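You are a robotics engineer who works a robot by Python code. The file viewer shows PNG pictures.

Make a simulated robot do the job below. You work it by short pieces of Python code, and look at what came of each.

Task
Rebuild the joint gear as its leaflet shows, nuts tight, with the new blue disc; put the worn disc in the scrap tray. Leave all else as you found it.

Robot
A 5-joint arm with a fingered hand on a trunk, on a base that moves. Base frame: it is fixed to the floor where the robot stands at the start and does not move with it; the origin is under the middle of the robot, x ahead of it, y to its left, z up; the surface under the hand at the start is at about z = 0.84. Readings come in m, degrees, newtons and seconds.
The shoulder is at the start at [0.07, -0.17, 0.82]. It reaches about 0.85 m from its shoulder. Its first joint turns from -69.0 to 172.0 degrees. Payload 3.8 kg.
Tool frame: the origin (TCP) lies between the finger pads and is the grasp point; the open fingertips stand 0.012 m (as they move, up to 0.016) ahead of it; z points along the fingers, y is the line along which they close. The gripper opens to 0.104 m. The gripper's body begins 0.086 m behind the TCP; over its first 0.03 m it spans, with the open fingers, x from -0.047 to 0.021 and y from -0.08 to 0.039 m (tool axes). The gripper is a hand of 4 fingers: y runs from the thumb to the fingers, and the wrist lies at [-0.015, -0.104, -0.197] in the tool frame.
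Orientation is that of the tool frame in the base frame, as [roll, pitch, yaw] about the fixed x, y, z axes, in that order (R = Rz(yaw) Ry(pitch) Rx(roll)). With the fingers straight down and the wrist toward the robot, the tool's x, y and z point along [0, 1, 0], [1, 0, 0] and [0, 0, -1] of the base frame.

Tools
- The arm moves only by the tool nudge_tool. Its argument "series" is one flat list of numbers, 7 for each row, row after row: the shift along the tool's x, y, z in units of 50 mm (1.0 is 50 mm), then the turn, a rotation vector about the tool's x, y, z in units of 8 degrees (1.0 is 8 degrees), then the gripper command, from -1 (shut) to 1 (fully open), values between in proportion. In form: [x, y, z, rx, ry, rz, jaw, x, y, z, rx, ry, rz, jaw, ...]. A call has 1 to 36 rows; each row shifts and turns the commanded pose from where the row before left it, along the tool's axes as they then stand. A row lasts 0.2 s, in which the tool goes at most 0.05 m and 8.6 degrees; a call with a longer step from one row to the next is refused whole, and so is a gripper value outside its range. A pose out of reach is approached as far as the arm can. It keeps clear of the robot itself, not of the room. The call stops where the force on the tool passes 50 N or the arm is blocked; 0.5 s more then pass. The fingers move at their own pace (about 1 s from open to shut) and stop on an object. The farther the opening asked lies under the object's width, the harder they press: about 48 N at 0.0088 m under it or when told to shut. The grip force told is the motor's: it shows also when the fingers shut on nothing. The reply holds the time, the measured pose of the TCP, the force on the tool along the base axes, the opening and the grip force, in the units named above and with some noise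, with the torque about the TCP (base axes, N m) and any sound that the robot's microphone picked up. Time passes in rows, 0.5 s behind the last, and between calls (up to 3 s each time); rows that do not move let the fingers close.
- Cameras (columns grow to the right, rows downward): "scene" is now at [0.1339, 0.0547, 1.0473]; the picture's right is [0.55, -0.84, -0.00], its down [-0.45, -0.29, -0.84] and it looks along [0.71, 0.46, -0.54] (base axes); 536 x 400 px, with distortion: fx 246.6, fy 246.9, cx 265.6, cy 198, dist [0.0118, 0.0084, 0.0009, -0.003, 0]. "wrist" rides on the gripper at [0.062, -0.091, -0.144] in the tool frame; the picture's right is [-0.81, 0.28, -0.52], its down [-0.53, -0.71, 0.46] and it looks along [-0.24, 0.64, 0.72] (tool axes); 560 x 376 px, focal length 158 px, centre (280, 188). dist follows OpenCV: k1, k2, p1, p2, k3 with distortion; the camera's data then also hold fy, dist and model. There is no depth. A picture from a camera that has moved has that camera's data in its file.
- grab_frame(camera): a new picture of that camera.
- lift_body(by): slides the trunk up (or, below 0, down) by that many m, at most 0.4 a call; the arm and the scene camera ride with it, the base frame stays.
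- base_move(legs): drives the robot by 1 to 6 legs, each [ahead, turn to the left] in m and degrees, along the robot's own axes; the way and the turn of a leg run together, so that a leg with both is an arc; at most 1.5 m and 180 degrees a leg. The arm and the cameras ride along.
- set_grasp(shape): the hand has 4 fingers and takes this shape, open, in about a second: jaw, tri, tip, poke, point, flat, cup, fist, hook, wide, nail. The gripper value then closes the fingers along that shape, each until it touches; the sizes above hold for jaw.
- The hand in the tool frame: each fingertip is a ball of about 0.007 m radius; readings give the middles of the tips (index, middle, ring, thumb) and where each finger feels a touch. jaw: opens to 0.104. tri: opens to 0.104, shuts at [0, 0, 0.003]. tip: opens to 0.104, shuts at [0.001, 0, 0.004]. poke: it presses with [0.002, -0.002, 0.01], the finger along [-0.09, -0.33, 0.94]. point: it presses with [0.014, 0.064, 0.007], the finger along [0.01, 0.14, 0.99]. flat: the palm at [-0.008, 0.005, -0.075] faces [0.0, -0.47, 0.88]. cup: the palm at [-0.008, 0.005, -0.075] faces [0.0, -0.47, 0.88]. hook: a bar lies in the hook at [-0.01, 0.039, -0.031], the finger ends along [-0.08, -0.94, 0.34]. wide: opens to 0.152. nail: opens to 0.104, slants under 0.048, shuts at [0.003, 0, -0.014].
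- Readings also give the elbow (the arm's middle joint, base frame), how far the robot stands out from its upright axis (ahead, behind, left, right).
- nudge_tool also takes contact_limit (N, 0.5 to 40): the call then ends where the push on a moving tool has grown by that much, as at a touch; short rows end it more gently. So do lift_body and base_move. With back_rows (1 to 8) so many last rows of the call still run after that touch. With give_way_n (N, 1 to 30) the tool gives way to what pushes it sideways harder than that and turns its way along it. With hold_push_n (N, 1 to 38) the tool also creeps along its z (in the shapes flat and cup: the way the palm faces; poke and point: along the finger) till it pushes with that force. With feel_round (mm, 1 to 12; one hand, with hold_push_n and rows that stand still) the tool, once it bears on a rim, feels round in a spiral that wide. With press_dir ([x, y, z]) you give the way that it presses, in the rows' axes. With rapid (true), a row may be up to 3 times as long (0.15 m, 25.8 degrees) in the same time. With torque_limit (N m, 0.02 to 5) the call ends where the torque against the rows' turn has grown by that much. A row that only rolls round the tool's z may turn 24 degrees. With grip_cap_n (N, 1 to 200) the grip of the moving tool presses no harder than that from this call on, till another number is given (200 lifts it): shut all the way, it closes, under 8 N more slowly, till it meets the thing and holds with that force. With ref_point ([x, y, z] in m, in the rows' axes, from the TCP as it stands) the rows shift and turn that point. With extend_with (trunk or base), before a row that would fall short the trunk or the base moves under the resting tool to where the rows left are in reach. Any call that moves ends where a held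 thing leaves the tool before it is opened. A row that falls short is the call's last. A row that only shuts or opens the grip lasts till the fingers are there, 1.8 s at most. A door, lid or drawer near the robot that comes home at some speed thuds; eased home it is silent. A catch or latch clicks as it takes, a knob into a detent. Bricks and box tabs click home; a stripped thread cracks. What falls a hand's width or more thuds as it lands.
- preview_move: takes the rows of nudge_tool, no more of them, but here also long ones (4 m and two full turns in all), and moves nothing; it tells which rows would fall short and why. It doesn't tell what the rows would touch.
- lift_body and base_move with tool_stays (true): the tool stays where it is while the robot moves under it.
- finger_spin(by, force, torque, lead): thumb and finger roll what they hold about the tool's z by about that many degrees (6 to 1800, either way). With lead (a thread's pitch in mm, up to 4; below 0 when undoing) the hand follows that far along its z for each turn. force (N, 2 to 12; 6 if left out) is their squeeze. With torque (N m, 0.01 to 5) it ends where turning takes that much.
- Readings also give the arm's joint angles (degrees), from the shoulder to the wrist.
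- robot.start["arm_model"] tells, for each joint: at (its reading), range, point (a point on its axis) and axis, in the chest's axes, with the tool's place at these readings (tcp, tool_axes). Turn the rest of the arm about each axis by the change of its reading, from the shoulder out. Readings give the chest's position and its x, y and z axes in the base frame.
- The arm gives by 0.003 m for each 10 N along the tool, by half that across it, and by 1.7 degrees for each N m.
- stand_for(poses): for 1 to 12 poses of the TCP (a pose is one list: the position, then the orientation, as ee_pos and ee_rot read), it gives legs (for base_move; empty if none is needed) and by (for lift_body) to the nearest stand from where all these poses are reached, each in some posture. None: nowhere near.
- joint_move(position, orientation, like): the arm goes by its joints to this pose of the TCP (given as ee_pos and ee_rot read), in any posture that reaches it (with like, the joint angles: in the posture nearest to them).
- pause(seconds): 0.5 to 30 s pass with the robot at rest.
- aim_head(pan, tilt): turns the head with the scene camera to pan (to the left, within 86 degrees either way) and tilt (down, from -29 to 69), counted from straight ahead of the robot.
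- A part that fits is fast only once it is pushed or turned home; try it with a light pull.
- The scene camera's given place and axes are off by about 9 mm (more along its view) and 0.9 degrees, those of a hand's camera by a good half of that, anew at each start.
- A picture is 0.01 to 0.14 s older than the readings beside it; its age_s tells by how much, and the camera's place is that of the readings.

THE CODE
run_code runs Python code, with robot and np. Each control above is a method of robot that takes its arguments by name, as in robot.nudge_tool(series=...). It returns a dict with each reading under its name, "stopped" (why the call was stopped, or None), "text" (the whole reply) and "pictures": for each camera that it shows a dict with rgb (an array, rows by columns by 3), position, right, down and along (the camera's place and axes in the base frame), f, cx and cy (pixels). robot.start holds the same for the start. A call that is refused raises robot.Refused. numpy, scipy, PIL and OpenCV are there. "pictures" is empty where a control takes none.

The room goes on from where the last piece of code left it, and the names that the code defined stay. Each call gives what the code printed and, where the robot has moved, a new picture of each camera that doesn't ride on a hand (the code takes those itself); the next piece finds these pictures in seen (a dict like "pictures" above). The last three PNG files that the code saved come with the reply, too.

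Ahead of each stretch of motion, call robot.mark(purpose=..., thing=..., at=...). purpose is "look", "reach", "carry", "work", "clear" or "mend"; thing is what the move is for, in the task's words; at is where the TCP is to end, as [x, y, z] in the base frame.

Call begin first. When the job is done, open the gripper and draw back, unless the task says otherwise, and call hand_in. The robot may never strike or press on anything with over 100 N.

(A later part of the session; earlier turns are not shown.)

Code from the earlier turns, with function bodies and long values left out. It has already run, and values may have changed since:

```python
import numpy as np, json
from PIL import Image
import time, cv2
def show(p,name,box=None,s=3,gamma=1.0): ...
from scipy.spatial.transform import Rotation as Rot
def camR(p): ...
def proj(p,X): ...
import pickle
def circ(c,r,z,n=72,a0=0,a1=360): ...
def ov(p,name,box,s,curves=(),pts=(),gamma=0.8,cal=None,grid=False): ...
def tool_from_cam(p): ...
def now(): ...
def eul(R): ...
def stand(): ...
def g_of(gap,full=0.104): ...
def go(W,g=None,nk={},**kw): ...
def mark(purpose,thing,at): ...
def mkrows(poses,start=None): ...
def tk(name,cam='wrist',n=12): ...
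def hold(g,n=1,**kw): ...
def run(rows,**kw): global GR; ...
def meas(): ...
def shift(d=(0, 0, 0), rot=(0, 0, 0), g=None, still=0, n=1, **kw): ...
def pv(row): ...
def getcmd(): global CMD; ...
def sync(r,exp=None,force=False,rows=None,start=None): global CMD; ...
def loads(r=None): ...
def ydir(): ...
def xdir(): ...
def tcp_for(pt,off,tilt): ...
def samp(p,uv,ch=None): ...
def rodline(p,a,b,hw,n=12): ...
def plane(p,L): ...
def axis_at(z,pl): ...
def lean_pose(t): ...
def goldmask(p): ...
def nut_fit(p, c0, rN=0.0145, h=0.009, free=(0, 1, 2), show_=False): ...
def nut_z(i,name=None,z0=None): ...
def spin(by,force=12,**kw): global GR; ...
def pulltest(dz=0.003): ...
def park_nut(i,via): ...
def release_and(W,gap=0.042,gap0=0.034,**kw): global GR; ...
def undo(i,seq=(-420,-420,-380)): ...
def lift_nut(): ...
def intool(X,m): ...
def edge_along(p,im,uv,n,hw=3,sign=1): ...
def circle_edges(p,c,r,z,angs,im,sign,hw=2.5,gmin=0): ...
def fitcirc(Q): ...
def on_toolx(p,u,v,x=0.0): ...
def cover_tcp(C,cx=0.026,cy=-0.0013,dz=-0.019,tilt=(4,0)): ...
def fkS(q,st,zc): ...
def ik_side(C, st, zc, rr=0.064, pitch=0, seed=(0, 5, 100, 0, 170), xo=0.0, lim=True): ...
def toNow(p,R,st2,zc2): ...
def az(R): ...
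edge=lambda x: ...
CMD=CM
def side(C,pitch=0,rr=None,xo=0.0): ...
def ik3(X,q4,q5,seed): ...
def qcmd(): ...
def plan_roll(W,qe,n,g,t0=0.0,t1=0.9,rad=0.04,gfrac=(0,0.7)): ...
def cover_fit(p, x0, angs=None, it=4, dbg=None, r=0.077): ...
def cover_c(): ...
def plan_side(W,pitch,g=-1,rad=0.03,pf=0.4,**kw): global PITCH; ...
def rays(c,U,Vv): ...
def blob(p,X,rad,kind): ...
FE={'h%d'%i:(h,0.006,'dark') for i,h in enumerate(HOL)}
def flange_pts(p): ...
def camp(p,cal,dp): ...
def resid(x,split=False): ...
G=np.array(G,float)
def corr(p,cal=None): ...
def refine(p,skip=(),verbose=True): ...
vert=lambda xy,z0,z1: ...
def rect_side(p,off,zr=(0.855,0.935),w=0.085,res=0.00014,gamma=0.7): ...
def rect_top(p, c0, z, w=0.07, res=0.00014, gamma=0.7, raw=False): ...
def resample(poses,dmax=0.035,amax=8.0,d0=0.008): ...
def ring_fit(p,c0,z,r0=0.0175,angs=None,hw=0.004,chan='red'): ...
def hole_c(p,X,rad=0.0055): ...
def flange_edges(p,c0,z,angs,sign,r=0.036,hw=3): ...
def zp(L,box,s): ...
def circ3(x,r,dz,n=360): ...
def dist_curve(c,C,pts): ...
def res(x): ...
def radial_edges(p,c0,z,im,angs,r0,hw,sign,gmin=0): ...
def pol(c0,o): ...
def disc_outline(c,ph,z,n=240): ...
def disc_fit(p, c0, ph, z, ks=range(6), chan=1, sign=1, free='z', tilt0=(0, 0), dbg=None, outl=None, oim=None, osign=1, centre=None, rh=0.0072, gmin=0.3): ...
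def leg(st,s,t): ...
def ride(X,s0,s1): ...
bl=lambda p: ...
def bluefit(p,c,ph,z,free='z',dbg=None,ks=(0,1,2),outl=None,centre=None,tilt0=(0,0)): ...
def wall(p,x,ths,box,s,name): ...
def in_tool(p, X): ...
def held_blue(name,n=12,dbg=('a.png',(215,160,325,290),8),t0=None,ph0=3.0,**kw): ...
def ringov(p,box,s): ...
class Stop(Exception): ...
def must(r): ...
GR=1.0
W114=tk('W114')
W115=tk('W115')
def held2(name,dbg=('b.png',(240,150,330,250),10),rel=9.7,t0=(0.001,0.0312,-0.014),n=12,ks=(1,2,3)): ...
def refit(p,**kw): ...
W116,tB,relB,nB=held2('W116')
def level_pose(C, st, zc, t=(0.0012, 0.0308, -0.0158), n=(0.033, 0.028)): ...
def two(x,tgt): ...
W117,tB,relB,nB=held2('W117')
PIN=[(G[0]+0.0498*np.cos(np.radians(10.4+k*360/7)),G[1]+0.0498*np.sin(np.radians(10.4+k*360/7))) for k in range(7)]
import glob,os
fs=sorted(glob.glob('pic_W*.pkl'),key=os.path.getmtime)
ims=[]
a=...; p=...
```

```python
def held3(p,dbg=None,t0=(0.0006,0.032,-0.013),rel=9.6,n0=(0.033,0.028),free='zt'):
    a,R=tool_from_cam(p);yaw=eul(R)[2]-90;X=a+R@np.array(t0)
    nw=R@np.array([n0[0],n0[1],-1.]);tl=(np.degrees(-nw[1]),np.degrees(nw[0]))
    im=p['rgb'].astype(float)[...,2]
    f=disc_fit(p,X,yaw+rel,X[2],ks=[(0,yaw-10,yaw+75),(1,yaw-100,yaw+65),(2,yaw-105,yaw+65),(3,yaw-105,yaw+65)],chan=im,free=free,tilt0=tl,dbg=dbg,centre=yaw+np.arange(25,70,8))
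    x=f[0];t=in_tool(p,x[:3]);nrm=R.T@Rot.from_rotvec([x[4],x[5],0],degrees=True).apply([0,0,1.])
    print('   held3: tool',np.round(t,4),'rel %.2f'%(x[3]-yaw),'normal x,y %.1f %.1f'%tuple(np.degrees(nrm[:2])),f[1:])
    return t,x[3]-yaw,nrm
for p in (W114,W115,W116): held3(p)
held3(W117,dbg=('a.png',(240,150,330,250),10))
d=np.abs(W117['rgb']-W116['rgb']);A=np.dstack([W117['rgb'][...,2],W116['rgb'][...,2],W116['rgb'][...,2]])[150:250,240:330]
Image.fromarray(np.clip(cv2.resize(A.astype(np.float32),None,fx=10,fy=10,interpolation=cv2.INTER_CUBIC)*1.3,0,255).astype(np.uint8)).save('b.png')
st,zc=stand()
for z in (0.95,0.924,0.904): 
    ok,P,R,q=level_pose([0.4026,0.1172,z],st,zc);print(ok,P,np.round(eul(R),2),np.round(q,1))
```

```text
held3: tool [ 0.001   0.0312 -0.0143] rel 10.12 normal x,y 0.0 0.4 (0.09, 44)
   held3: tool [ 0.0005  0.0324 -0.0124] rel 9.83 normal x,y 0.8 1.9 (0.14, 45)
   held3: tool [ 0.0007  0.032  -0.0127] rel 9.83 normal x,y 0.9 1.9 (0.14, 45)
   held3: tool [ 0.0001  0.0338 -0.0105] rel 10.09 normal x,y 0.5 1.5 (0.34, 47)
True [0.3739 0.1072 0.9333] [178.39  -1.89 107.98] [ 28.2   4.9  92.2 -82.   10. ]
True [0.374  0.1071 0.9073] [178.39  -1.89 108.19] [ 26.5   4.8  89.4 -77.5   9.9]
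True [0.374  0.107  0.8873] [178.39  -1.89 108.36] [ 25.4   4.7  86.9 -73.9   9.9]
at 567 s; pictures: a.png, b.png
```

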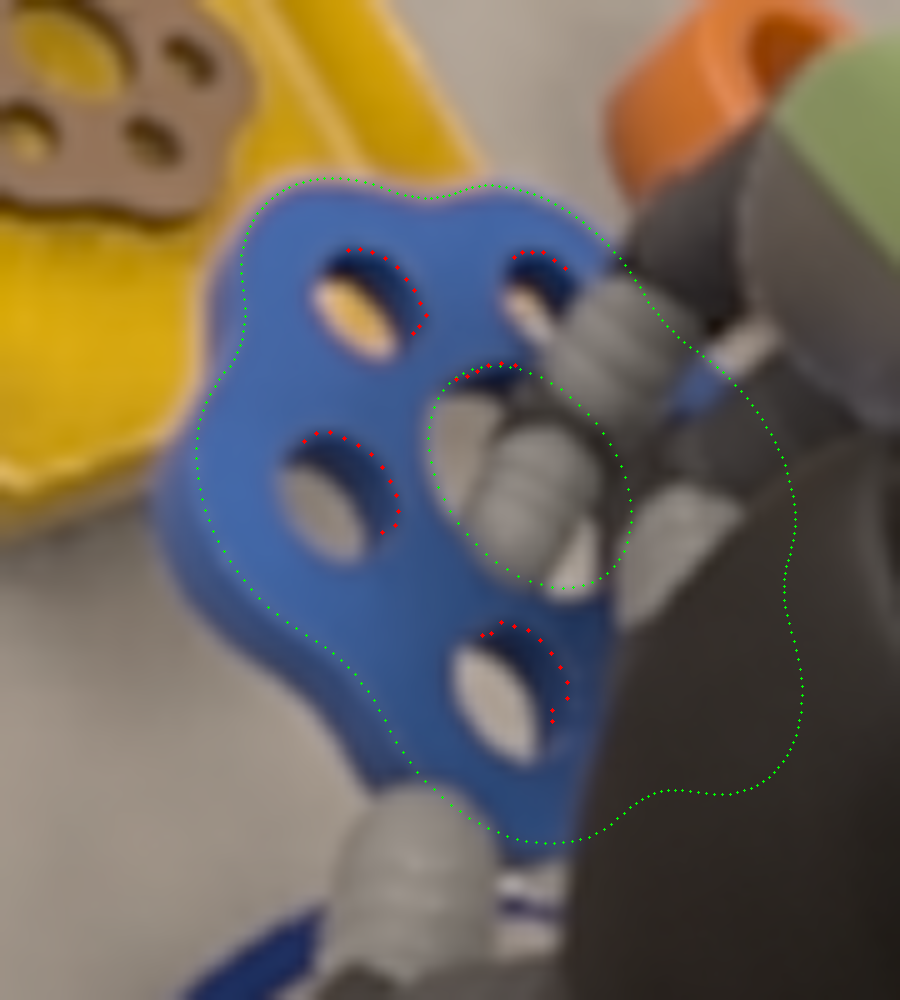

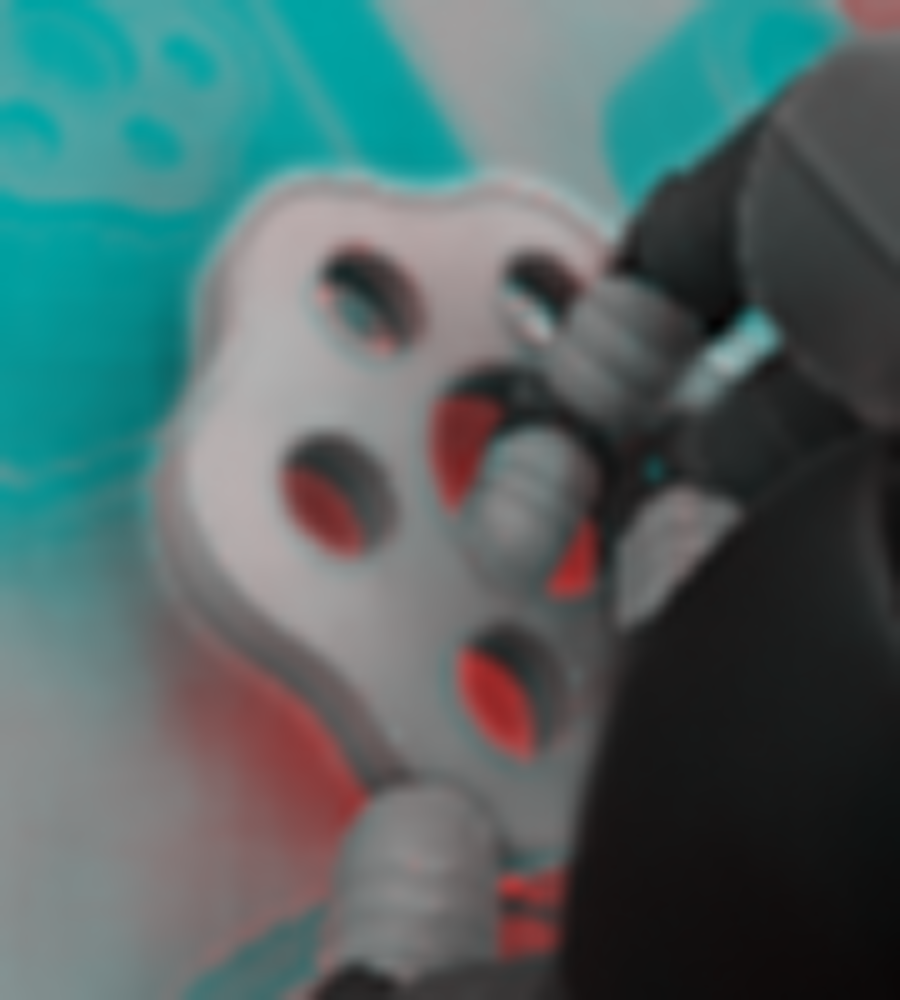

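```python
TB=np.array([0.0012,0.0303,-0.0145]);NB=(0.028,0.033)
ok,P1,R1,q=level_pose([0.4026,0.1172,0.9245],st,zc,t=TB,n=NB);print(P1,eul(R1))
mark('carry','new blue disc',P1)
r=must(go([[P1[0],P1[1]+0.012,0.946],[P1[0],P1[1],0.935],P1],-1,tilt=[-np.degrees(NB[1]),np.degrees(NB[0])],vmax=0.02,rad=0.012))
W118=tk('W118',n=20);refine(W118);held3(W118)
cur=[circ(p_,0.006,0.911,24) for p_ in PIN]+[disc_outline((0.4026,0.1172),28,0.9245),disc_outline((0.4026,0.1172),28,0.915)]
ov(W118,'a.png',(215,135,345,300),8,curves=cur,gamma=0.7);show(W118,'b.png',box=(215,135,345,300),s=8,gamma=0.7)
```

```text
[0.3746 0.107  0.909 ] [178.1082  -1.6045 108.5826]
t 568.6 pos [0.3742, 0.1057, 0.909] rot [178.1, -1.5, 108.6] F [-0.2, 0.8, -1.9] M [-0.01, 0.01, -0.02] gap 0.0254 grip 7.3 stopped: None
    touch: [[0.0002, 0.0144, -0.0105], -, -, [0.0002, -0.0157, -0.0116]]
    joint angles: [26.2, 4.9, 0.0, 90.0, 0.0, -77.6, 9.5]
    joints allow a turn about the tool's z of: [0.0, 0.0]
    chest position: [-0.272, -0.0113, 1.2934]
    meas [0.3741 0.1067 0.9089] [178.09  -1.54 108.55] | cmd [0.3746 0.107  0.909 ] [178.17  -1.67 108.48] kept 
    tips [[0.0017, 0.0191, -0.0143], [-0.0087, -0.0021, -0.0582], [-0.0247, -0.0037, -0.0661], [0.0019, -0.0218, -0.0153]]
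   refine 15 1 [ 0.33  0.06 -0.23 -0.03  0.25 -0.08] rms 2.05
   held3: tool [ 0.0006  0.0312 -0.0134] rel 9.48 normal x,y 1.3 1.6 (0.16, 42)
at 569 s; pictures: scene, a.png, b.png
```

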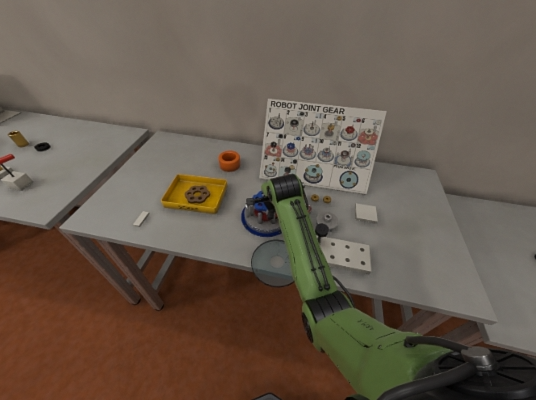

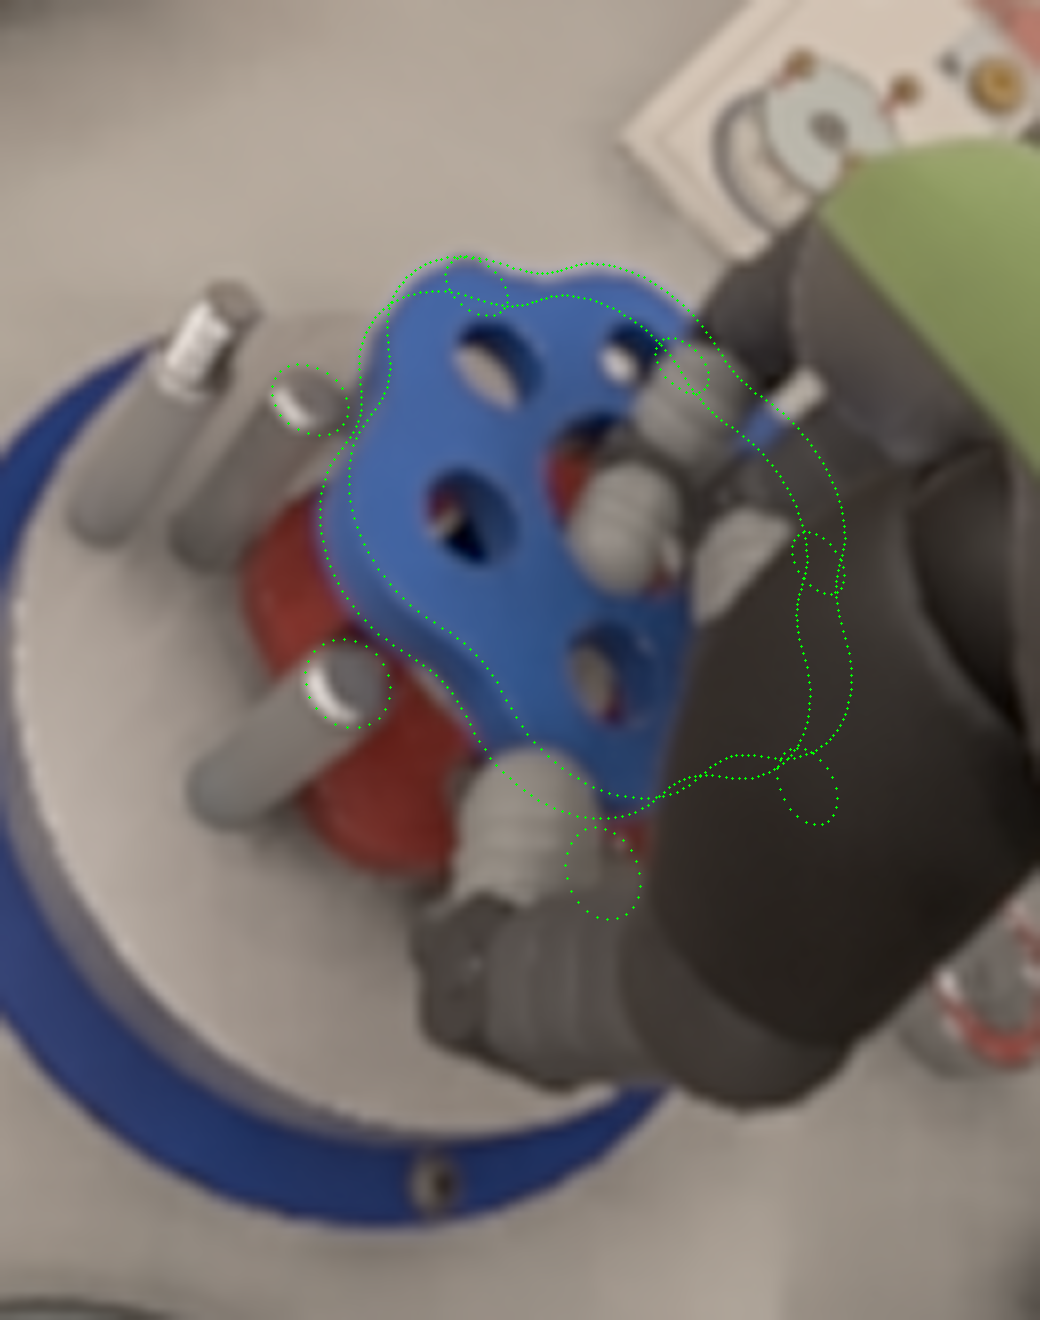

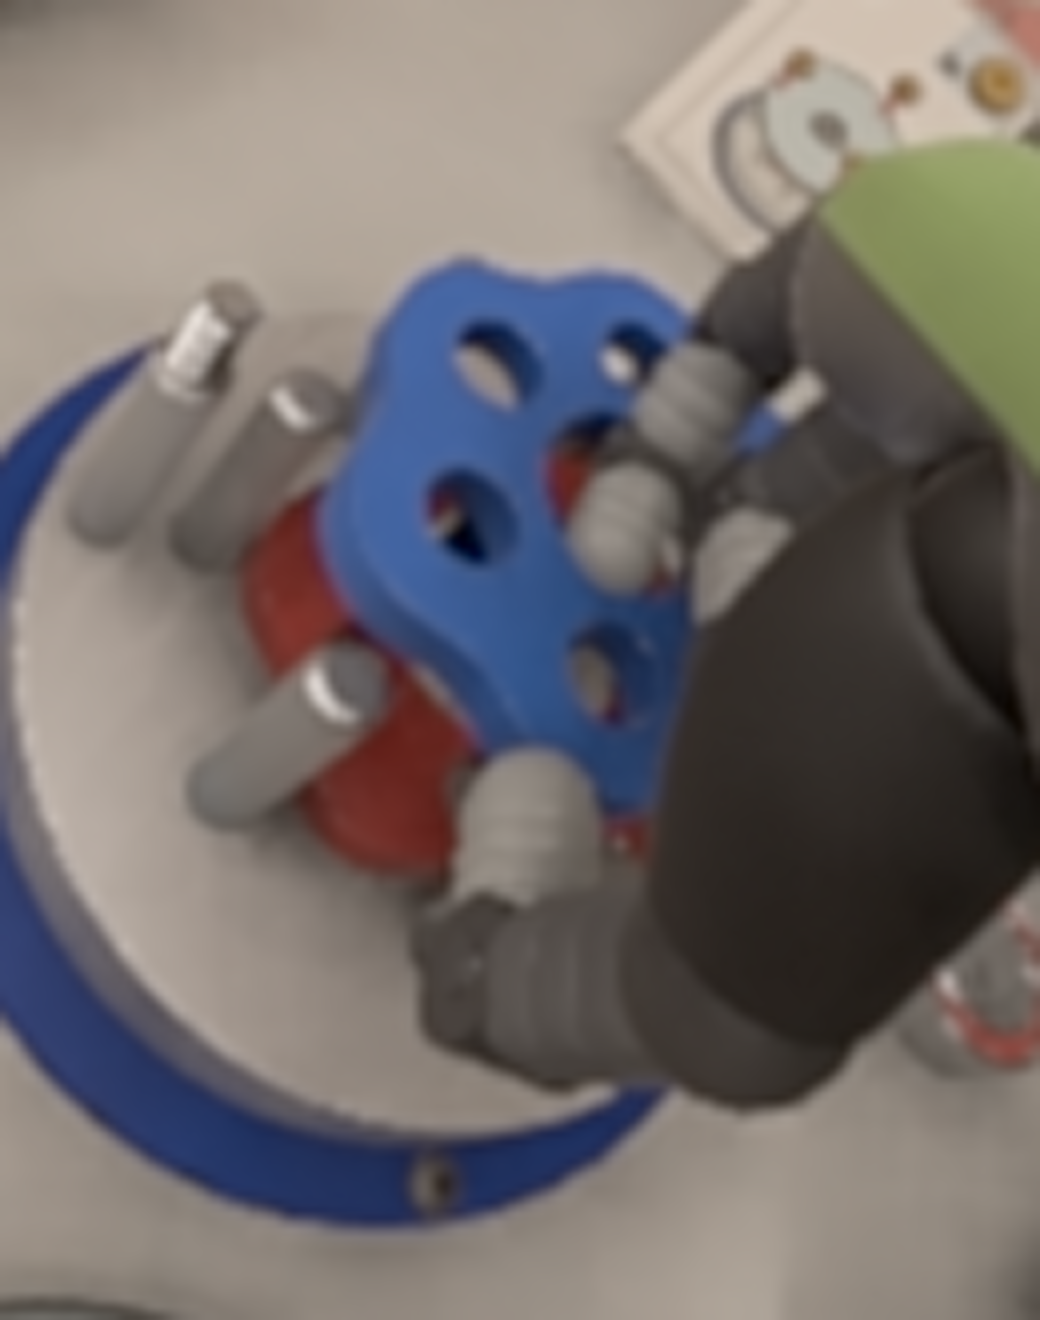

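```python
def disc_world(p,t,zt=-0.015):
    o=in_tool(p,corr(p)['position']);t2=o+(t-o)*(zt-o[2])/(t[2]-o[2])
    a,R=tool_from_cam(p);X=a+R@t2
    c=corr(p);q=dict(p);q.pop('dp',None);c0=corr(q)
    return np.array(c['position'])+camR(c).T@(camR(c0)@(X-c0['position'])),t2
t,rel,nr=held3(W118);X,t2=disc_world(W118,t);print(X,t2)
d=np.array([0.4026,0.1172])-X[:2];print(d)
d=np.clip(d,-0.001,0.001)
mark('carry','new blue disc',[CMD[0][0]+d[0],CMD[0][1]+d[1],0.8875])
R=CMD[1];p0=CMD[0]
rows=mkrows([(p0+np.r_[d,-0.001],R,-1)]+[(p0+np.r_[d,-0.001-0.002*k],R,-1) for k in range(1,5)])
r=run(rows,contact_limit=3);loads()
W119=tk('W119',n=16);refine(W119);t,rel,nr=held3(W119);print(disc_world(W119,t))
show(W119,'b.png',box=(215,135,345,300),s=8,gamma=0.7)
```

```text
held3: tool [ 0.0006  0.0312 -0.0134] rel 9.48 normal x,y 1.3 1.6 (0.16, 42)
[0.4014 0.1164 0.9252] [ 0.0014  0.0298 -0.015 ]
[0.0012 0.0008]
t 569.9 pos [0.3766, 0.1065, 0.8996] rot [178.2, -1.6, 108.5] F [-0.4, 0.2, -0.6] M [0.0, 0.01, 0.04] gap 0.0253 grip 7.1 stopped: None
    touch: [[-0.0007, 0.0154, -0.0101], -, -, [-0.0002, -0.0169, -0.0107]]
    joint angles: [26.1, 4.9, 0.0, 88.3, 0.0, -75.8, 9.5]
    joints allow a turn about the tool's z of: [0.0, 0.0]
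    chest position: [-0.2719, -0.0112, 1.2934]
    meas [0.3767 0.1077 0.8994] [178.14  -1.62 108.52] | cmd [0.3756 0.1078 0.9   ] [178.17  -1.67 108.48] kept 
    tips [[0.0017, 0.0191, -0.0143], [-0.0087, -0.0021, -0.0582], [-0.0247, -0.0037, -0.0661], [0.0019, -0.0218, -0.0153]]
    tool F [ 0.3  -0.34  0.6 ] tool M [ 0.011  0.004 -0.04 ]
   refine 14 1 [-0.14 -0.37  0.04  0.45  0.07  0.19] rms 4.37
   held3: tool [ 0.0007  0.0311 -0.0135] rel 9.37 normal x,y 1.5 1.6 (0.14, 42)
(array([0.4038, 0.1177, 0.9154]), array([ 0.0014,  0.0298, -0.015 ]))
at 570 s; pictures: scene, b.png
```

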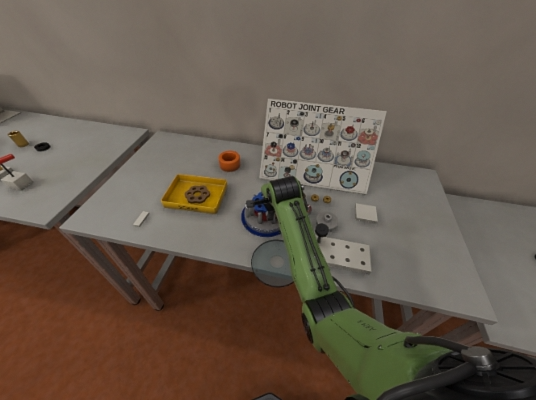

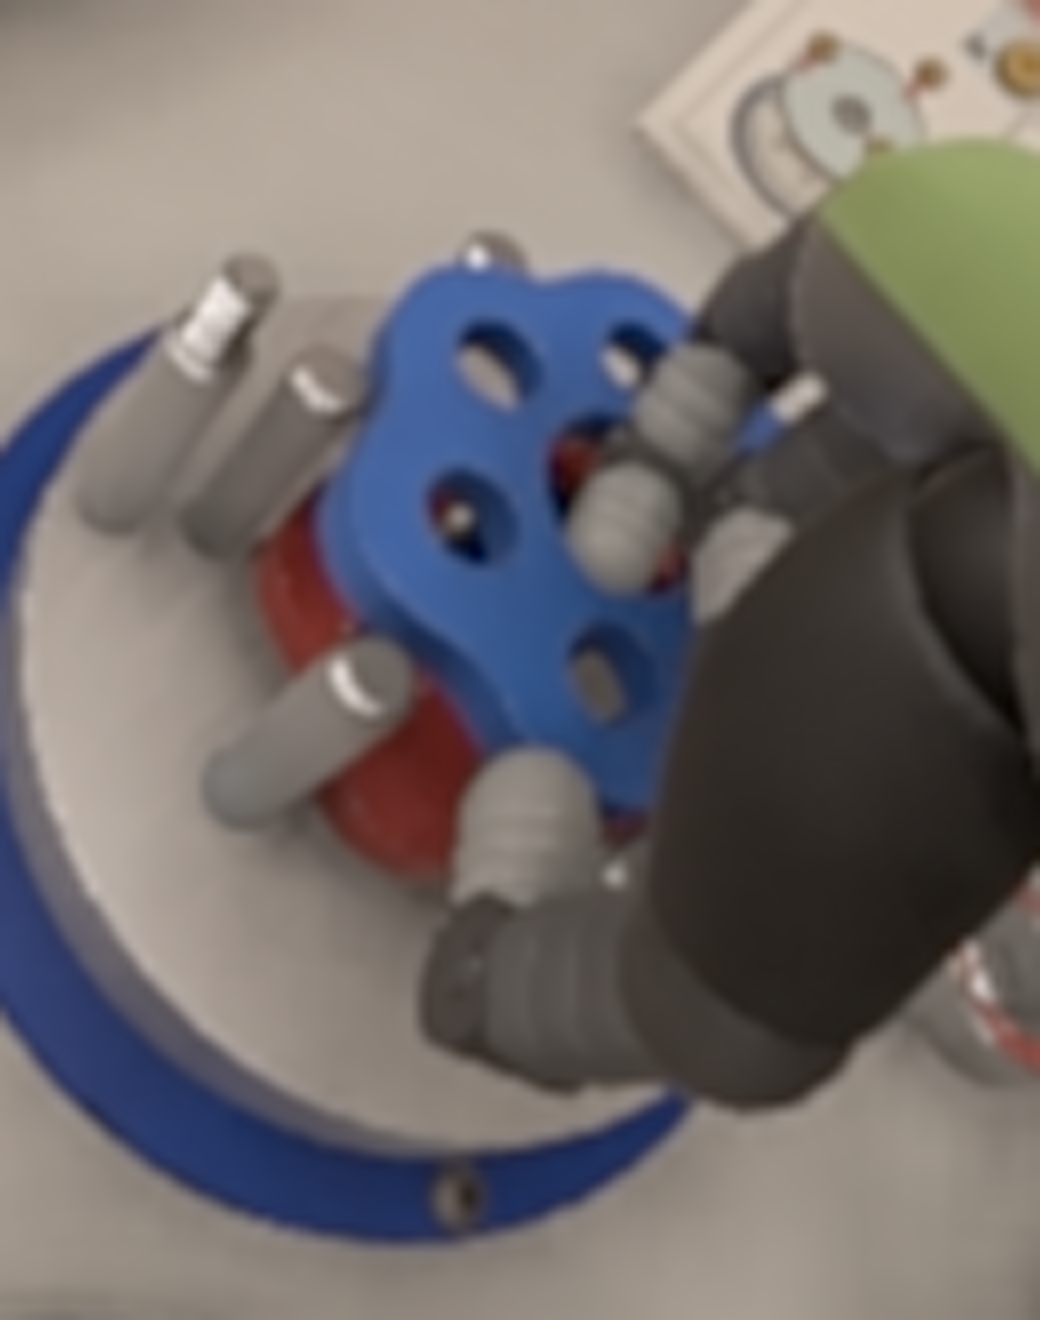

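```python
R=CMD[1];p0=CMD[0];d=np.array([-0.0006,-0.0002])
rows=mkrows([(p0+np.r_[d*min(1,k/2),-0.0115*k/5],R,-1) for k in range(1,6)])
r=run(rows,contact_limit=3);loads()
W120=tk('W120',n=16);refine(W120,skip=('n0','n1','n2'));t,rel,nr=held3(W120);print(disc_world(W120,t))
show(W120,'b.png',box=(215,135,345,300),s=8,gamma=0.7)
```

```text
t 571.2 pos [0.3764, 0.1073, 0.8892] rot [178.0, -1.6, 108.6] F [-0.3, -0.5, 1.7] M [0.0, 0.0, -0.01] gap 0.0252 grip 7.4 stopped: None
    touch: [[-0.0012, 0.0148, -0.0092], -, -, [0.0005, -0.0156, -0.0108]]
    joint angles: [25.3, 4.8, 0.0, 87.4, 0.0, -74.0, 9.5]
    joints allow a turn about the tool's z of: [0.0, 0.0]
    chest position: [-0.2724, -0.0113, 1.2935]
    meas [0.3754 0.1079 0.8894] [178.03  -1.63 108.63] | cmd [0.375  0.1076 0.8885] [178.17  -1.67 108.48] kept 
    tips [[0.0017, 0.0191, -0.0143], [-0.0087, -0.0021, -0.0582], [-0.0247, -0.0037, -0.0661], [0.0019, -0.0218, -0.0153]]
    tool F [-0.33 -0.39 -1.72] tool M [-0.   -0.    0.01]
   refine 12 1 [ 0.54 -0.52 -0.04  0.47  0.45  0.27] rms 0.49
   held3: tool [ 0.0008  0.0306 -0.0141] rel 9.50 normal x,y 0.9 1.9 (0.12, 41)
(array([0.4027, 0.1171, 0.9056]), array([ 0.0012,  0.0299, -0.015 ]))
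at 571 s; pictures: scene, b.png
```

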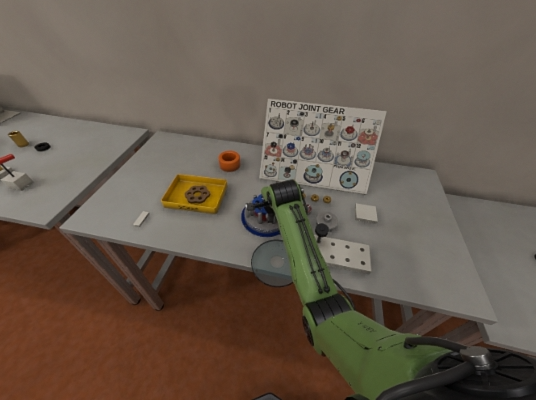

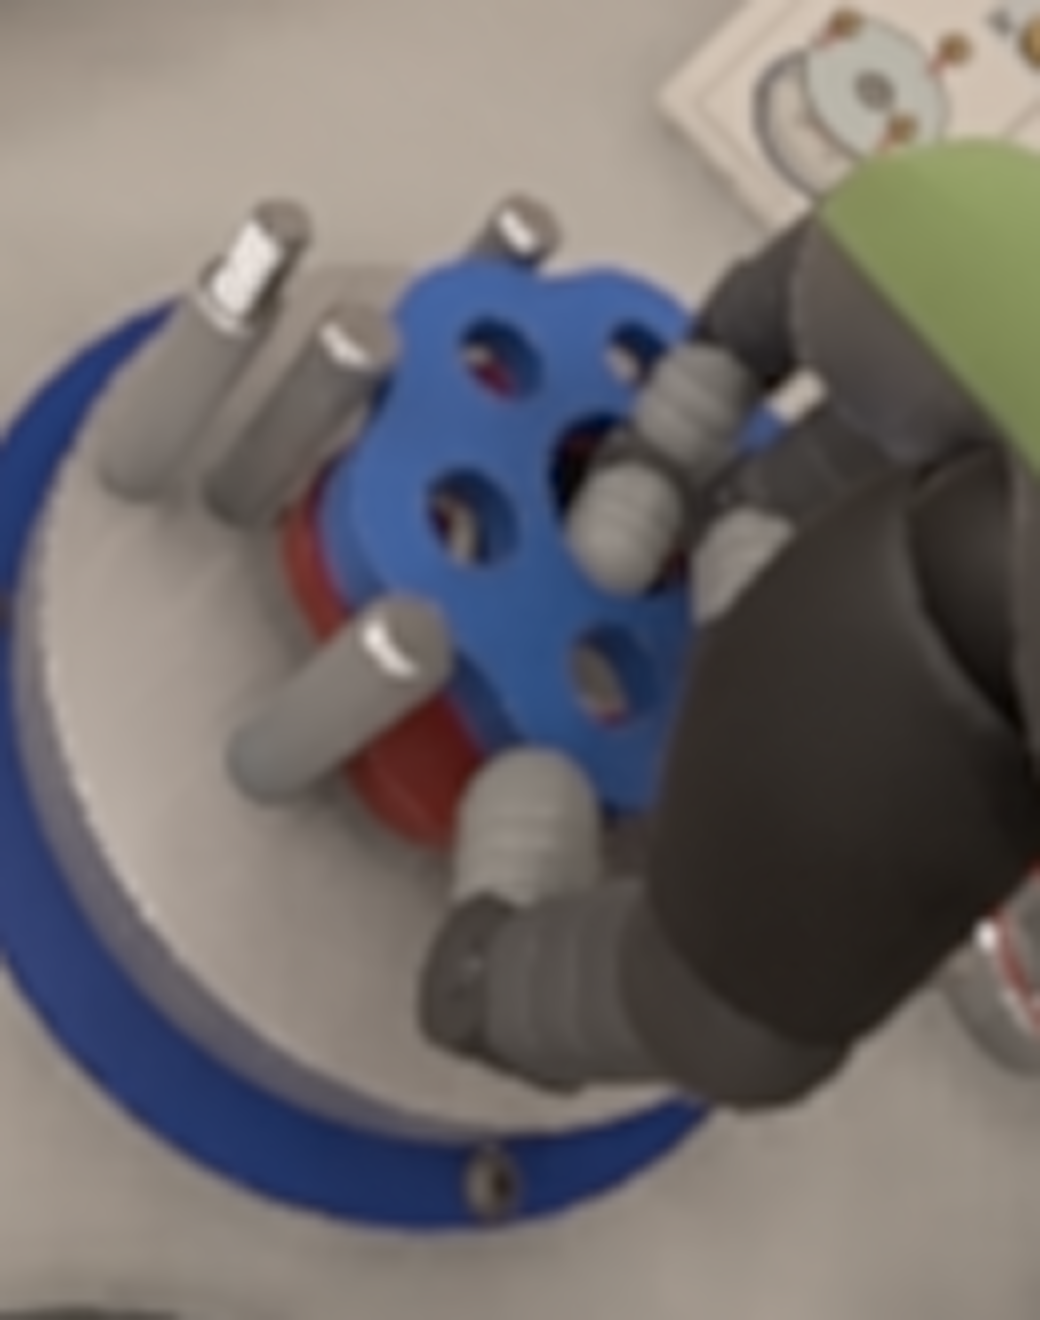

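```python
p=W117;a=p['rgb'].astype(float);c=corr(p);print('cam pos',c['position'])
lum=a.mean(2);red=a[...,0]
def sil(p,c0,z,im,an,r0,hw,sg):
    o=radial_edges(p,c0,z,im,an,r0,hw,sg);return np.c_[c0[0]+o[:,1]*np.cos(np.radians(o[:,0])),c0[1]+o[:,1]*np.sin(np.radians(o[:,0]))],o
for zt,zb in ((0.894,0.885),(0.8955,0.886)):
    Qt,ot=sil(p,(0.402,0.118),zt,red,np.arange(-130,50,8),0.0148,0.004,1)
    Qb,ob=sil(p,(0.402,0.118),zb,red,np.arange(70,225,8),0.0148,0.004,1)
    print(zt,'top',fitcirc(Qt),'bottom',fitcirc(Qb),'both',fitcirc(np.r_[Qt,Qb]))
    print(np.round(ot[:,1]*1000,1),np.round(ob[:,1]*1000,1))
# red disc holes as a reference
f=disc_fit(p,(0.4022,0.1112),28.4,0.881,ks=(2,3,4),chan=0,free='z',dbg=('a.png',(270,260,340,345),12));print(f)
print(FE.keys())
```

```text
cam pos [0.2549 0.2174 1.1059]
0.894 top (array([0.4024, 0.1179, 0.0146]), np.float64(0.00033342919093903834)) bottom (array([0.4029, 0.1175, 0.0145]), np.float64(0.0003482377099739915)) both (array([0.4027, 0.1176, 0.0144]), np.float64(0.0003511207831091432))
[14.4 14.5 14.5 14.5 14.7 14.8 14.8 14.9 14.5 14.5 15.1 16.  15.2 15.1 15.2 15.1 14.9 15.1 14.8 14.  14.8 15.3 14.9] [15.5 13.7 13.7 13.7 14.1 13.7 13.6 13.9 14.  13.9 13.3 13.3 13.6 13.5 13.2 13.9 13.9 14.  14.1 14.1]
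0.8955 top (array([0.4014, 0.1185, 0.0144]), np.float64(0.0003995017793271941)) bottom (array([0.4023, 0.118 , 0.0146]), np.float64(0.00031589162457884367)) both (array([0.4018, 0.1182, 0.0141]), np.float64(0.0003935000297588175))
[14.4 14.4 14.3 14.  14.  14.1 13.9 13.7 13.2 13.5 13.9 14.7 13.9 13.7 13.9 13.7 13.9 13.9 14.  13.5 12.9 14.4 14.9] [15.5 14.4 14.  14.1 14.5 14.7 14.3 14.5 14.8 14.7 14.1 14.1 14.3 14.  13.7 14.3 14.3 14.3 14.4 14.4]
(array([ 0.4048,  0.1089,  0.8768, 28.117 ,  0.0012,  0.0012]), 0.39, 72)
dict_keys(['h0', 'h1', 'h2', 'h3', 'h4', 'h5', 'h6', 'n2', 'n0', 'n1', 'blue', 'ring'])
at 571 s; pictures: a.png
```

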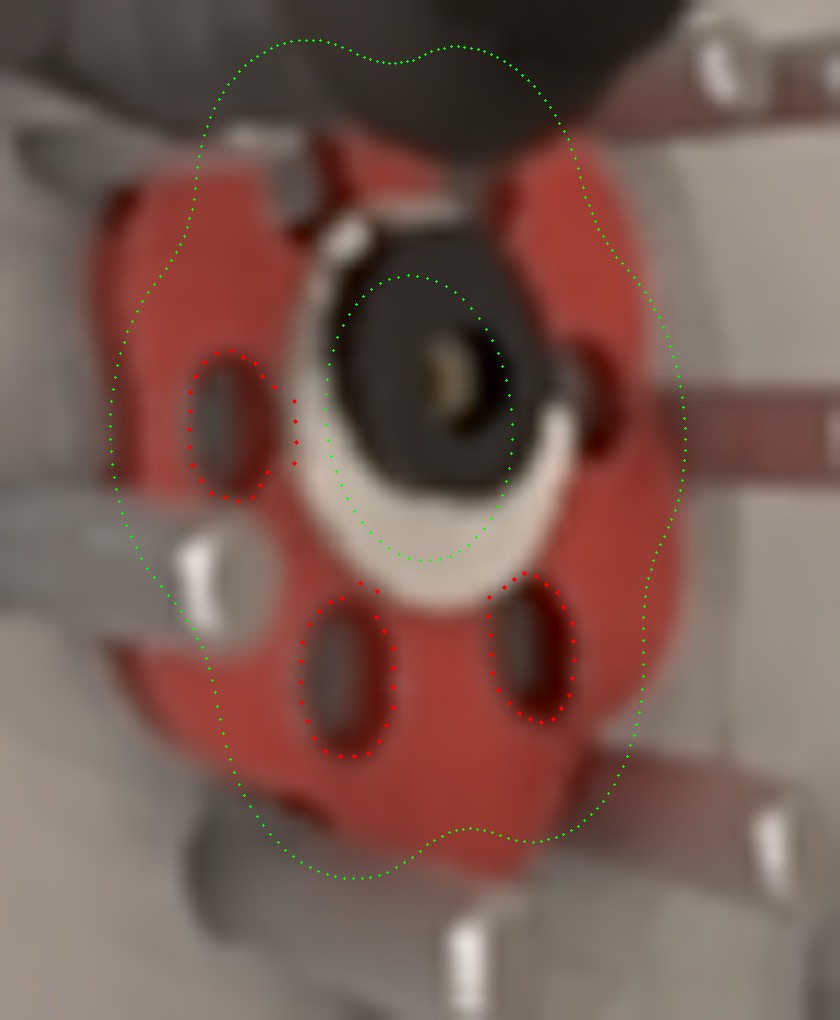

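```python
def avg(n=6,s=0.5):
    F=[];M=[];T=[];P=[]
    for i in range(n):
        r=robot.pause(seconds=s);F.append(r['mean force']);M.append(r['moment']);P.append(r['ee_pos']);T.append(r.get('touch'))
    R=CMD[1];F=np.mean(F,0);M=np.mean(M,0);print('F',np.round(F,2),'toolF',np.round(R.T@F,2),'toolM',np.round(R.T@M,3),'pos',np.round(np.mean(P,0),4));return r,T
r,T=avg(6);print(T)
```

```text
F [-0.01 -0.13  2.12] toolF [-0.06  0.02 -2.12] toolM [-0.003 -0.012  0.001] pos [0.3763 0.1071 0.8889]
[[[-0.0012, 0.0144, -0.0098], None, None, [-0.0004, -0.0161, -0.011]], [[-0.0013, 0.0138, -0.0097], None, None, [0.0004, -0.0158, -0.0113]], [[-0.001, 0.0135, -0.01], None, None, [0.0003, -0.016, -0.0108]], [[-0.0003, 0.0139, -0.0098], None, None, [-0.0003, -0.0149, -0.0111]], [[-0.0006, 0.0137, -0.01], None, None, [0.0005, -0.0158, -0.0119]], [[-0.0006, 0.0151, -0.0091], None, None, [-0.0007, -0.0159, -0.0107]]]
at 574 s; pictures: scene
```

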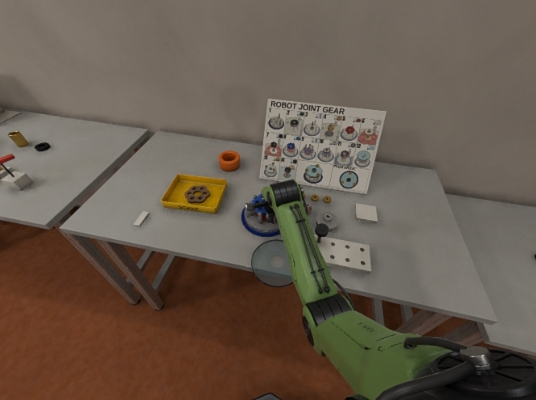

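```python
mark('clear','new blue disc',CMD[0]+[0,0,0.0015])
R=CMD[1];p0=CMD[0]
r=run(mkrows([(p0+[0,0,0.0015],R,-1),(p0+[0,0,0.0015],R,-1),(p0+[0,0,0.0015],R,g_of(0.036))]));loads()
W121=tk('W121',n=16);refine(W121,skip=('n0','n1','n2'))
cur=[disc_outline((0.4026,0.1172),28,0.8945),circ((0.4026,0.1172),0.015,0.8945)]
ov(W121,'a.png',(215,135,345,300),8,curves=cur,gamma=0.7)
```

```text
t 575.7 pos [0.3763, 0.1068, 0.8888] rot [178.0, -1.6, 108.6] F [-0.3, -0.3, -0.2] M [0.01, 0.04, -0.02] gap 0.0354 grip 0.1 stopped: None
    mean force: [-0.27, 0.25, 0.56]
    joint angles: [25.3, 4.9, 0.0, 87.5, 0.0, -74.1, 9.5]
    joints allow a turn about the tool's z of: [0.0, 0.0]
    chest position: [-0.2722, -0.0112, 1.2934]
    meas [0.3756 0.1073 0.8893] [178.04  -1.59 108.61] | cmd [0.375  0.1076 0.89  ] [178.17  -1.67 108.48] kept 
    tips [[0.0023, 0.0253, -0.0144], [-0.0092, -0.0027, -0.0568], [-0.0252, -0.0056, -0.064], [0.0002, -0.026, -0.0149]]
    tool F [ 0.34 -0.16 -0.56] tool M [0.034 0.021 0.022]
   refine 13 1 [ 0.59 -0.6  -0.12  0.44  0.24  0.26] rms 3.4
at 576 s; pictures: scene, a.png
```

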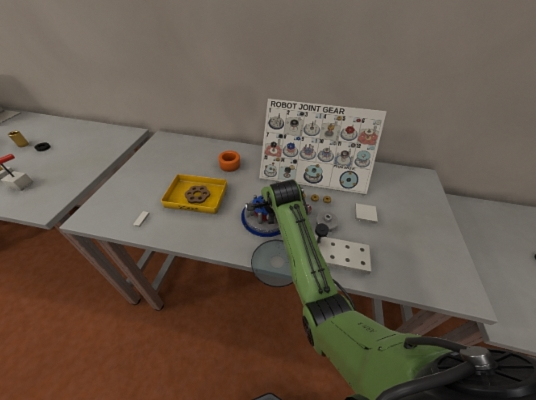

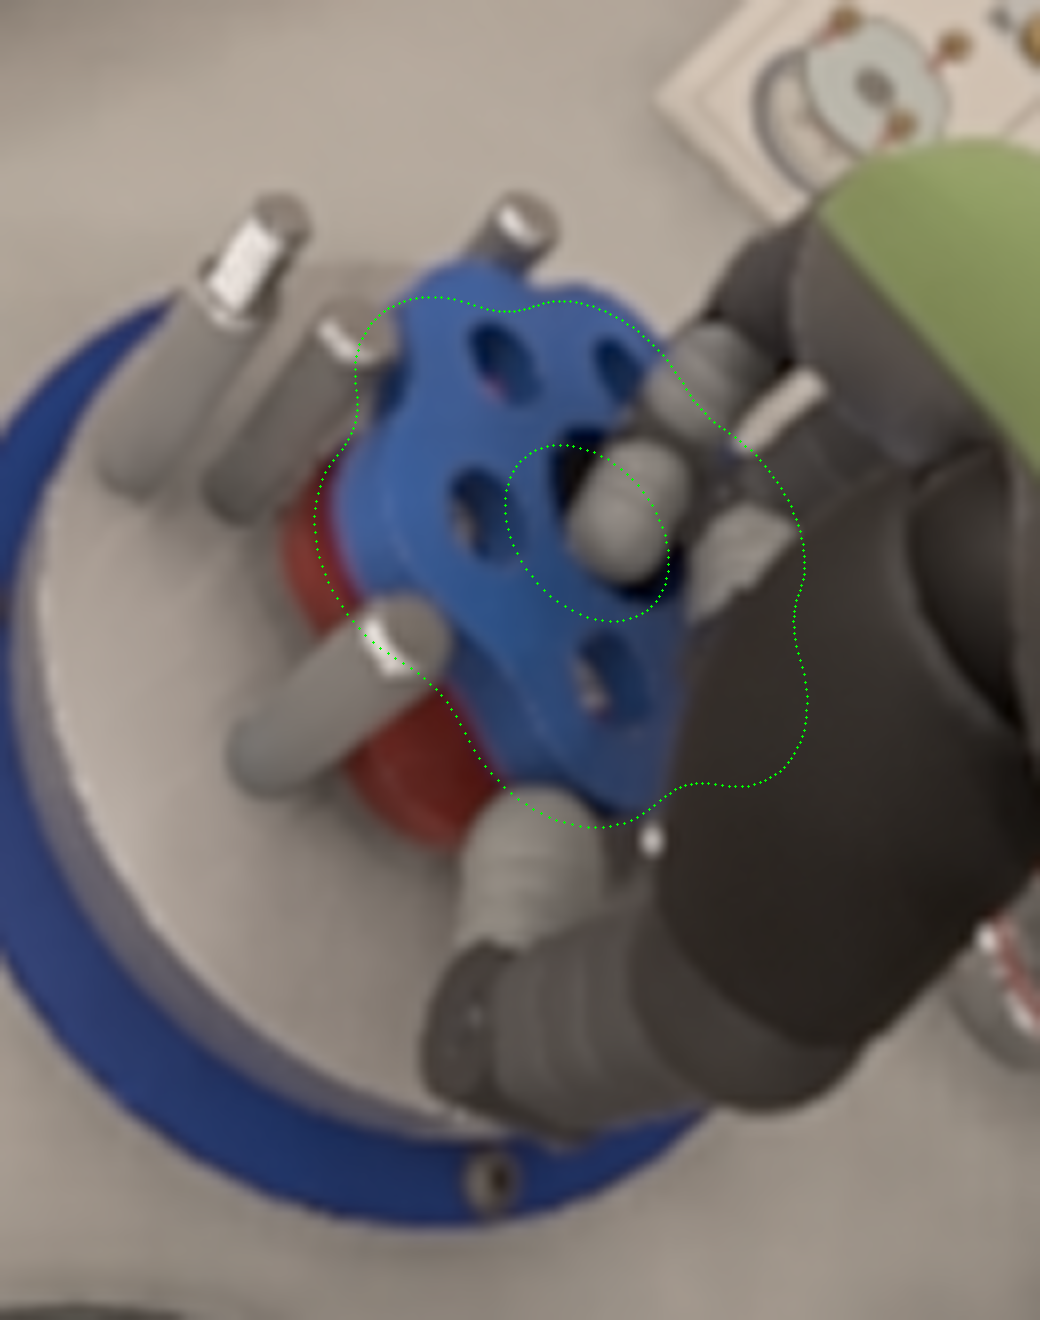

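```python
p=W121;im=p['rgb'].astype(float)[...,2];yaw=18.6
best=None
for tl in ((8,10),(4,12),(10,6),(0,12),(6,16)):
  for z in (0.899,0.902):
    f=disc_fit(p,(0.4035,0.117),28,z,ks=[(0,yaw-10,yaw+75),(1,yaw-100,yaw+200),(2,yaw-105,yaw+200),(3,yaw-105,yaw+200)],chan=im,free='zt',tilt0=tl,centre=yaw+np.arange(25,140,8))
    print(tl,z,f)
show(W121,'b.png',box=(245,155,320,250),s=12,gamma=0.55)
```

```text
(8, 10) 0.899 (array([ 0.4049,  0.116 ,  0.8995, 29.5176,  8.4796,  8.4565]), 0.32, 74)
(8, 10) 0.902 (array([ 0.4049,  0.116 ,  0.8995, 29.4965,  8.4046,  8.4888]), 0.32, 74)
(4, 12) 0.899 (array([ 0.405 ,  0.116 ,  0.8995, 29.4903,  8.3766,  8.4635]), 0.33, 74)
(4, 12) 0.902 (array([ 0.4047,  0.116 ,  0.8997, 29.3233,  8.2996,  8.5868]), 0.32, 74)
(10, 6) 0.899 (array([ 0.4044,  0.116 ,  0.9001, 29.2591,  8.2056,  8.6101]), 0.33, 74)
(10, 6) 0.902 (array([ 0.4046,  0.116 ,  0.8999, 29.2547,  8.1804,  8.4988]), 0.33, 74)
(0, 12) 0.899 (array([ 0.4046,  0.116 ,  0.8999, 29.3528,  8.2498,  8.5679]), 0.33, 74)
(0, 12) 0.902 (array([ 0.4047,  0.116 ,  0.8998, 29.3524,  8.2791,  8.4176]), 0.33, 74)
(6, 16) 0.899 (array([ 0.4047,  0.116 ,  0.8998, 29.5035,  8.4031,  8.6346]), 0.33, 74)
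(6, 16) 0.902 (array([ 0.4046,  0.116 ,  0.8999, 29.3898,  8.2913,  8.5694]), 0.32, 74)
at 576 s; pictures: b.png
```

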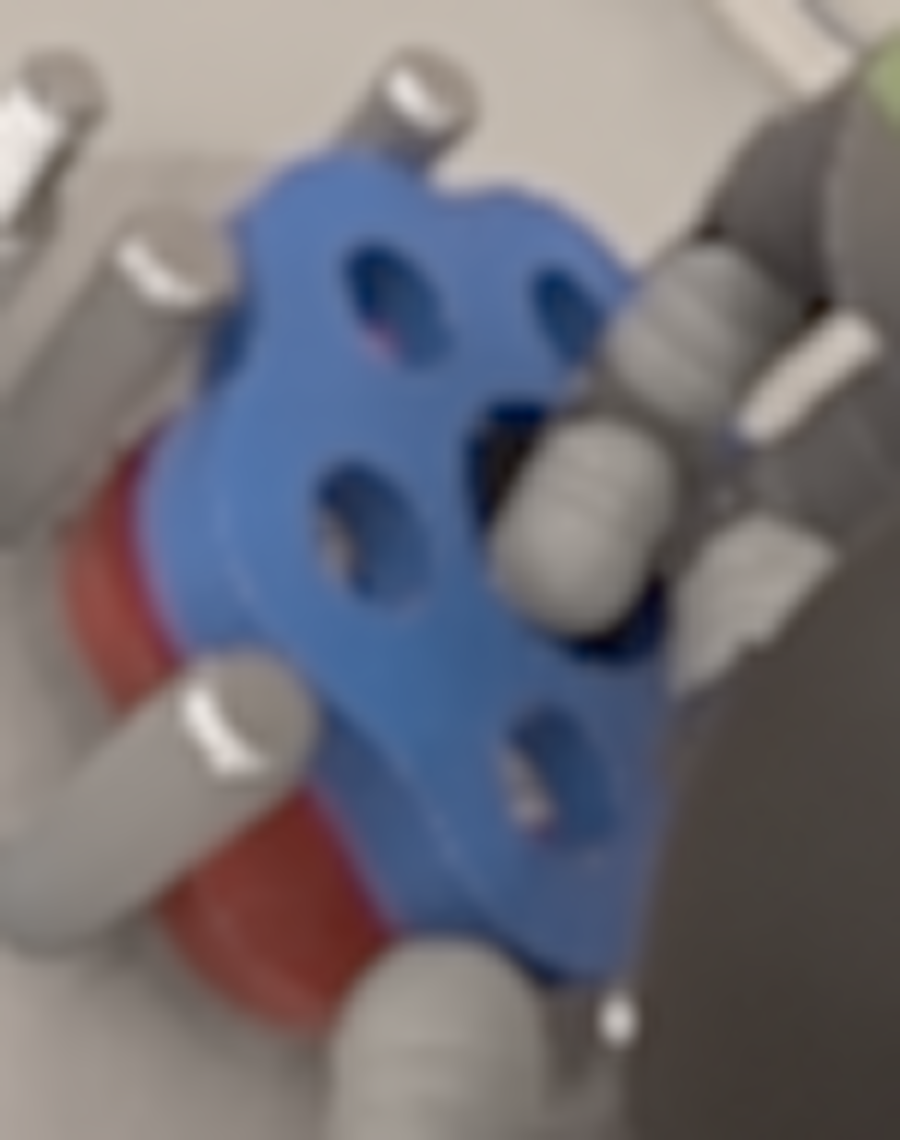

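```python
mark('mend','black cam under the new blue disc',CMD[0]+[0.0018,-0.0018,-0.002])
r=hold(GR,4,hold_push_n=3);loads()
W122=tk('W122',n=8)
R=CMD[1];p0=CMD[0];d=np.array([0.0018,-0.0018,0])
r=run(mkrows([(p0+d*k/3,R,GR) for k in (1,2,3)]),hold_push_n=3);loads()
W123=tk('W123',n=12)
ims=[]
for p in (W122,W123):
    refine(p,skip=('n0','n1','n2'));ims.append(ov(p,None,(235,145,325,260),7,curves=[disc_outline((0.4026,0.1172),28,0.8945)],gamma=0.6))
Image.fromarray(np.hstack(ims)).save('a.png')
```

```text
t 576.7 pos [0.3747, 0.1078, 0.888] rot [177.8, -1.7, 108.5] F [-0.2, 0.4, 3.1] M [0.01, -0.01, 0.0] gap 0.0359 grip 0.1 stopped: None
    mean force: [0.05, 0.06, 1.68]
    touch: [[0.0051, 0.021, -0.0071], -, -, -]
    joint angles: [25.2, 4.9, 0.0, 87.2, 0.0, -73.5, 9.6]
    joints allow a turn about the tool's z of: [0.0, 0.0]
    chest position: [-0.2723, -0.0111, 1.2934]
    meas [0.3756 0.1081 0.8883] [177.84  -1.67 108.56] | cmd [0.3752 0.1071 0.8864] [178.16  -1.68 108.48] read 
    tips [[0.0021, 0.0242, -0.0143], [-0.009, -0.0048, -0.0491], [-0.0256, -0.0069, -0.0568], [0.0015, -0.0259, -0.0146]]
    tool F [ 0.09  0.12 -1.68] tool M [-0.013  0.006 -0.   ]
t 577.8 pos [0.3785, 0.1056, 0.8888] rot [177.7, -1.6, 108.5] F [-1.0, 0.0, 4.3] M [0.04, -0.09, -0.01] gap 0.0363 grip 0.1 stopped: None
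    touch: [[0.0047, 0.0209, -0.007], -, -, -]
    joint angles: [25.3, 5.0, 0.0, 86.9, 0.0, -73.3, 9.6]
    joints allow a turn about the tool's z of: [0.0, 0.0]
    chest position: [-0.2727, -0.0109, 1.2934]
    meas [0.3777 0.1069 0.8882] [177.75  -1.54 108.52] | cmd [0.3772 0.1051 0.8867] [178.16  -1.68 108.48] read 
    tips [[0.0016, 0.0249, -0.0141], [-0.009, -0.0048, -0.0491], [-0.0256, -0.0069, -0.0568], [0.0015, -0.0259, -0.0146]]
    tool F [ 0.44 -0.81 -4.32] tool M [-0.098  0.009  0.007]
   refine 12 1 [ 0.19 -1.22 -0.1   0.61  0.18  0.37] rms 0.62
   refine 11 1 [-0.   -0.78 -0.1   0.48  0.05  0.32] rms 0.46
at 578 s; pictures: scene, a.png
```

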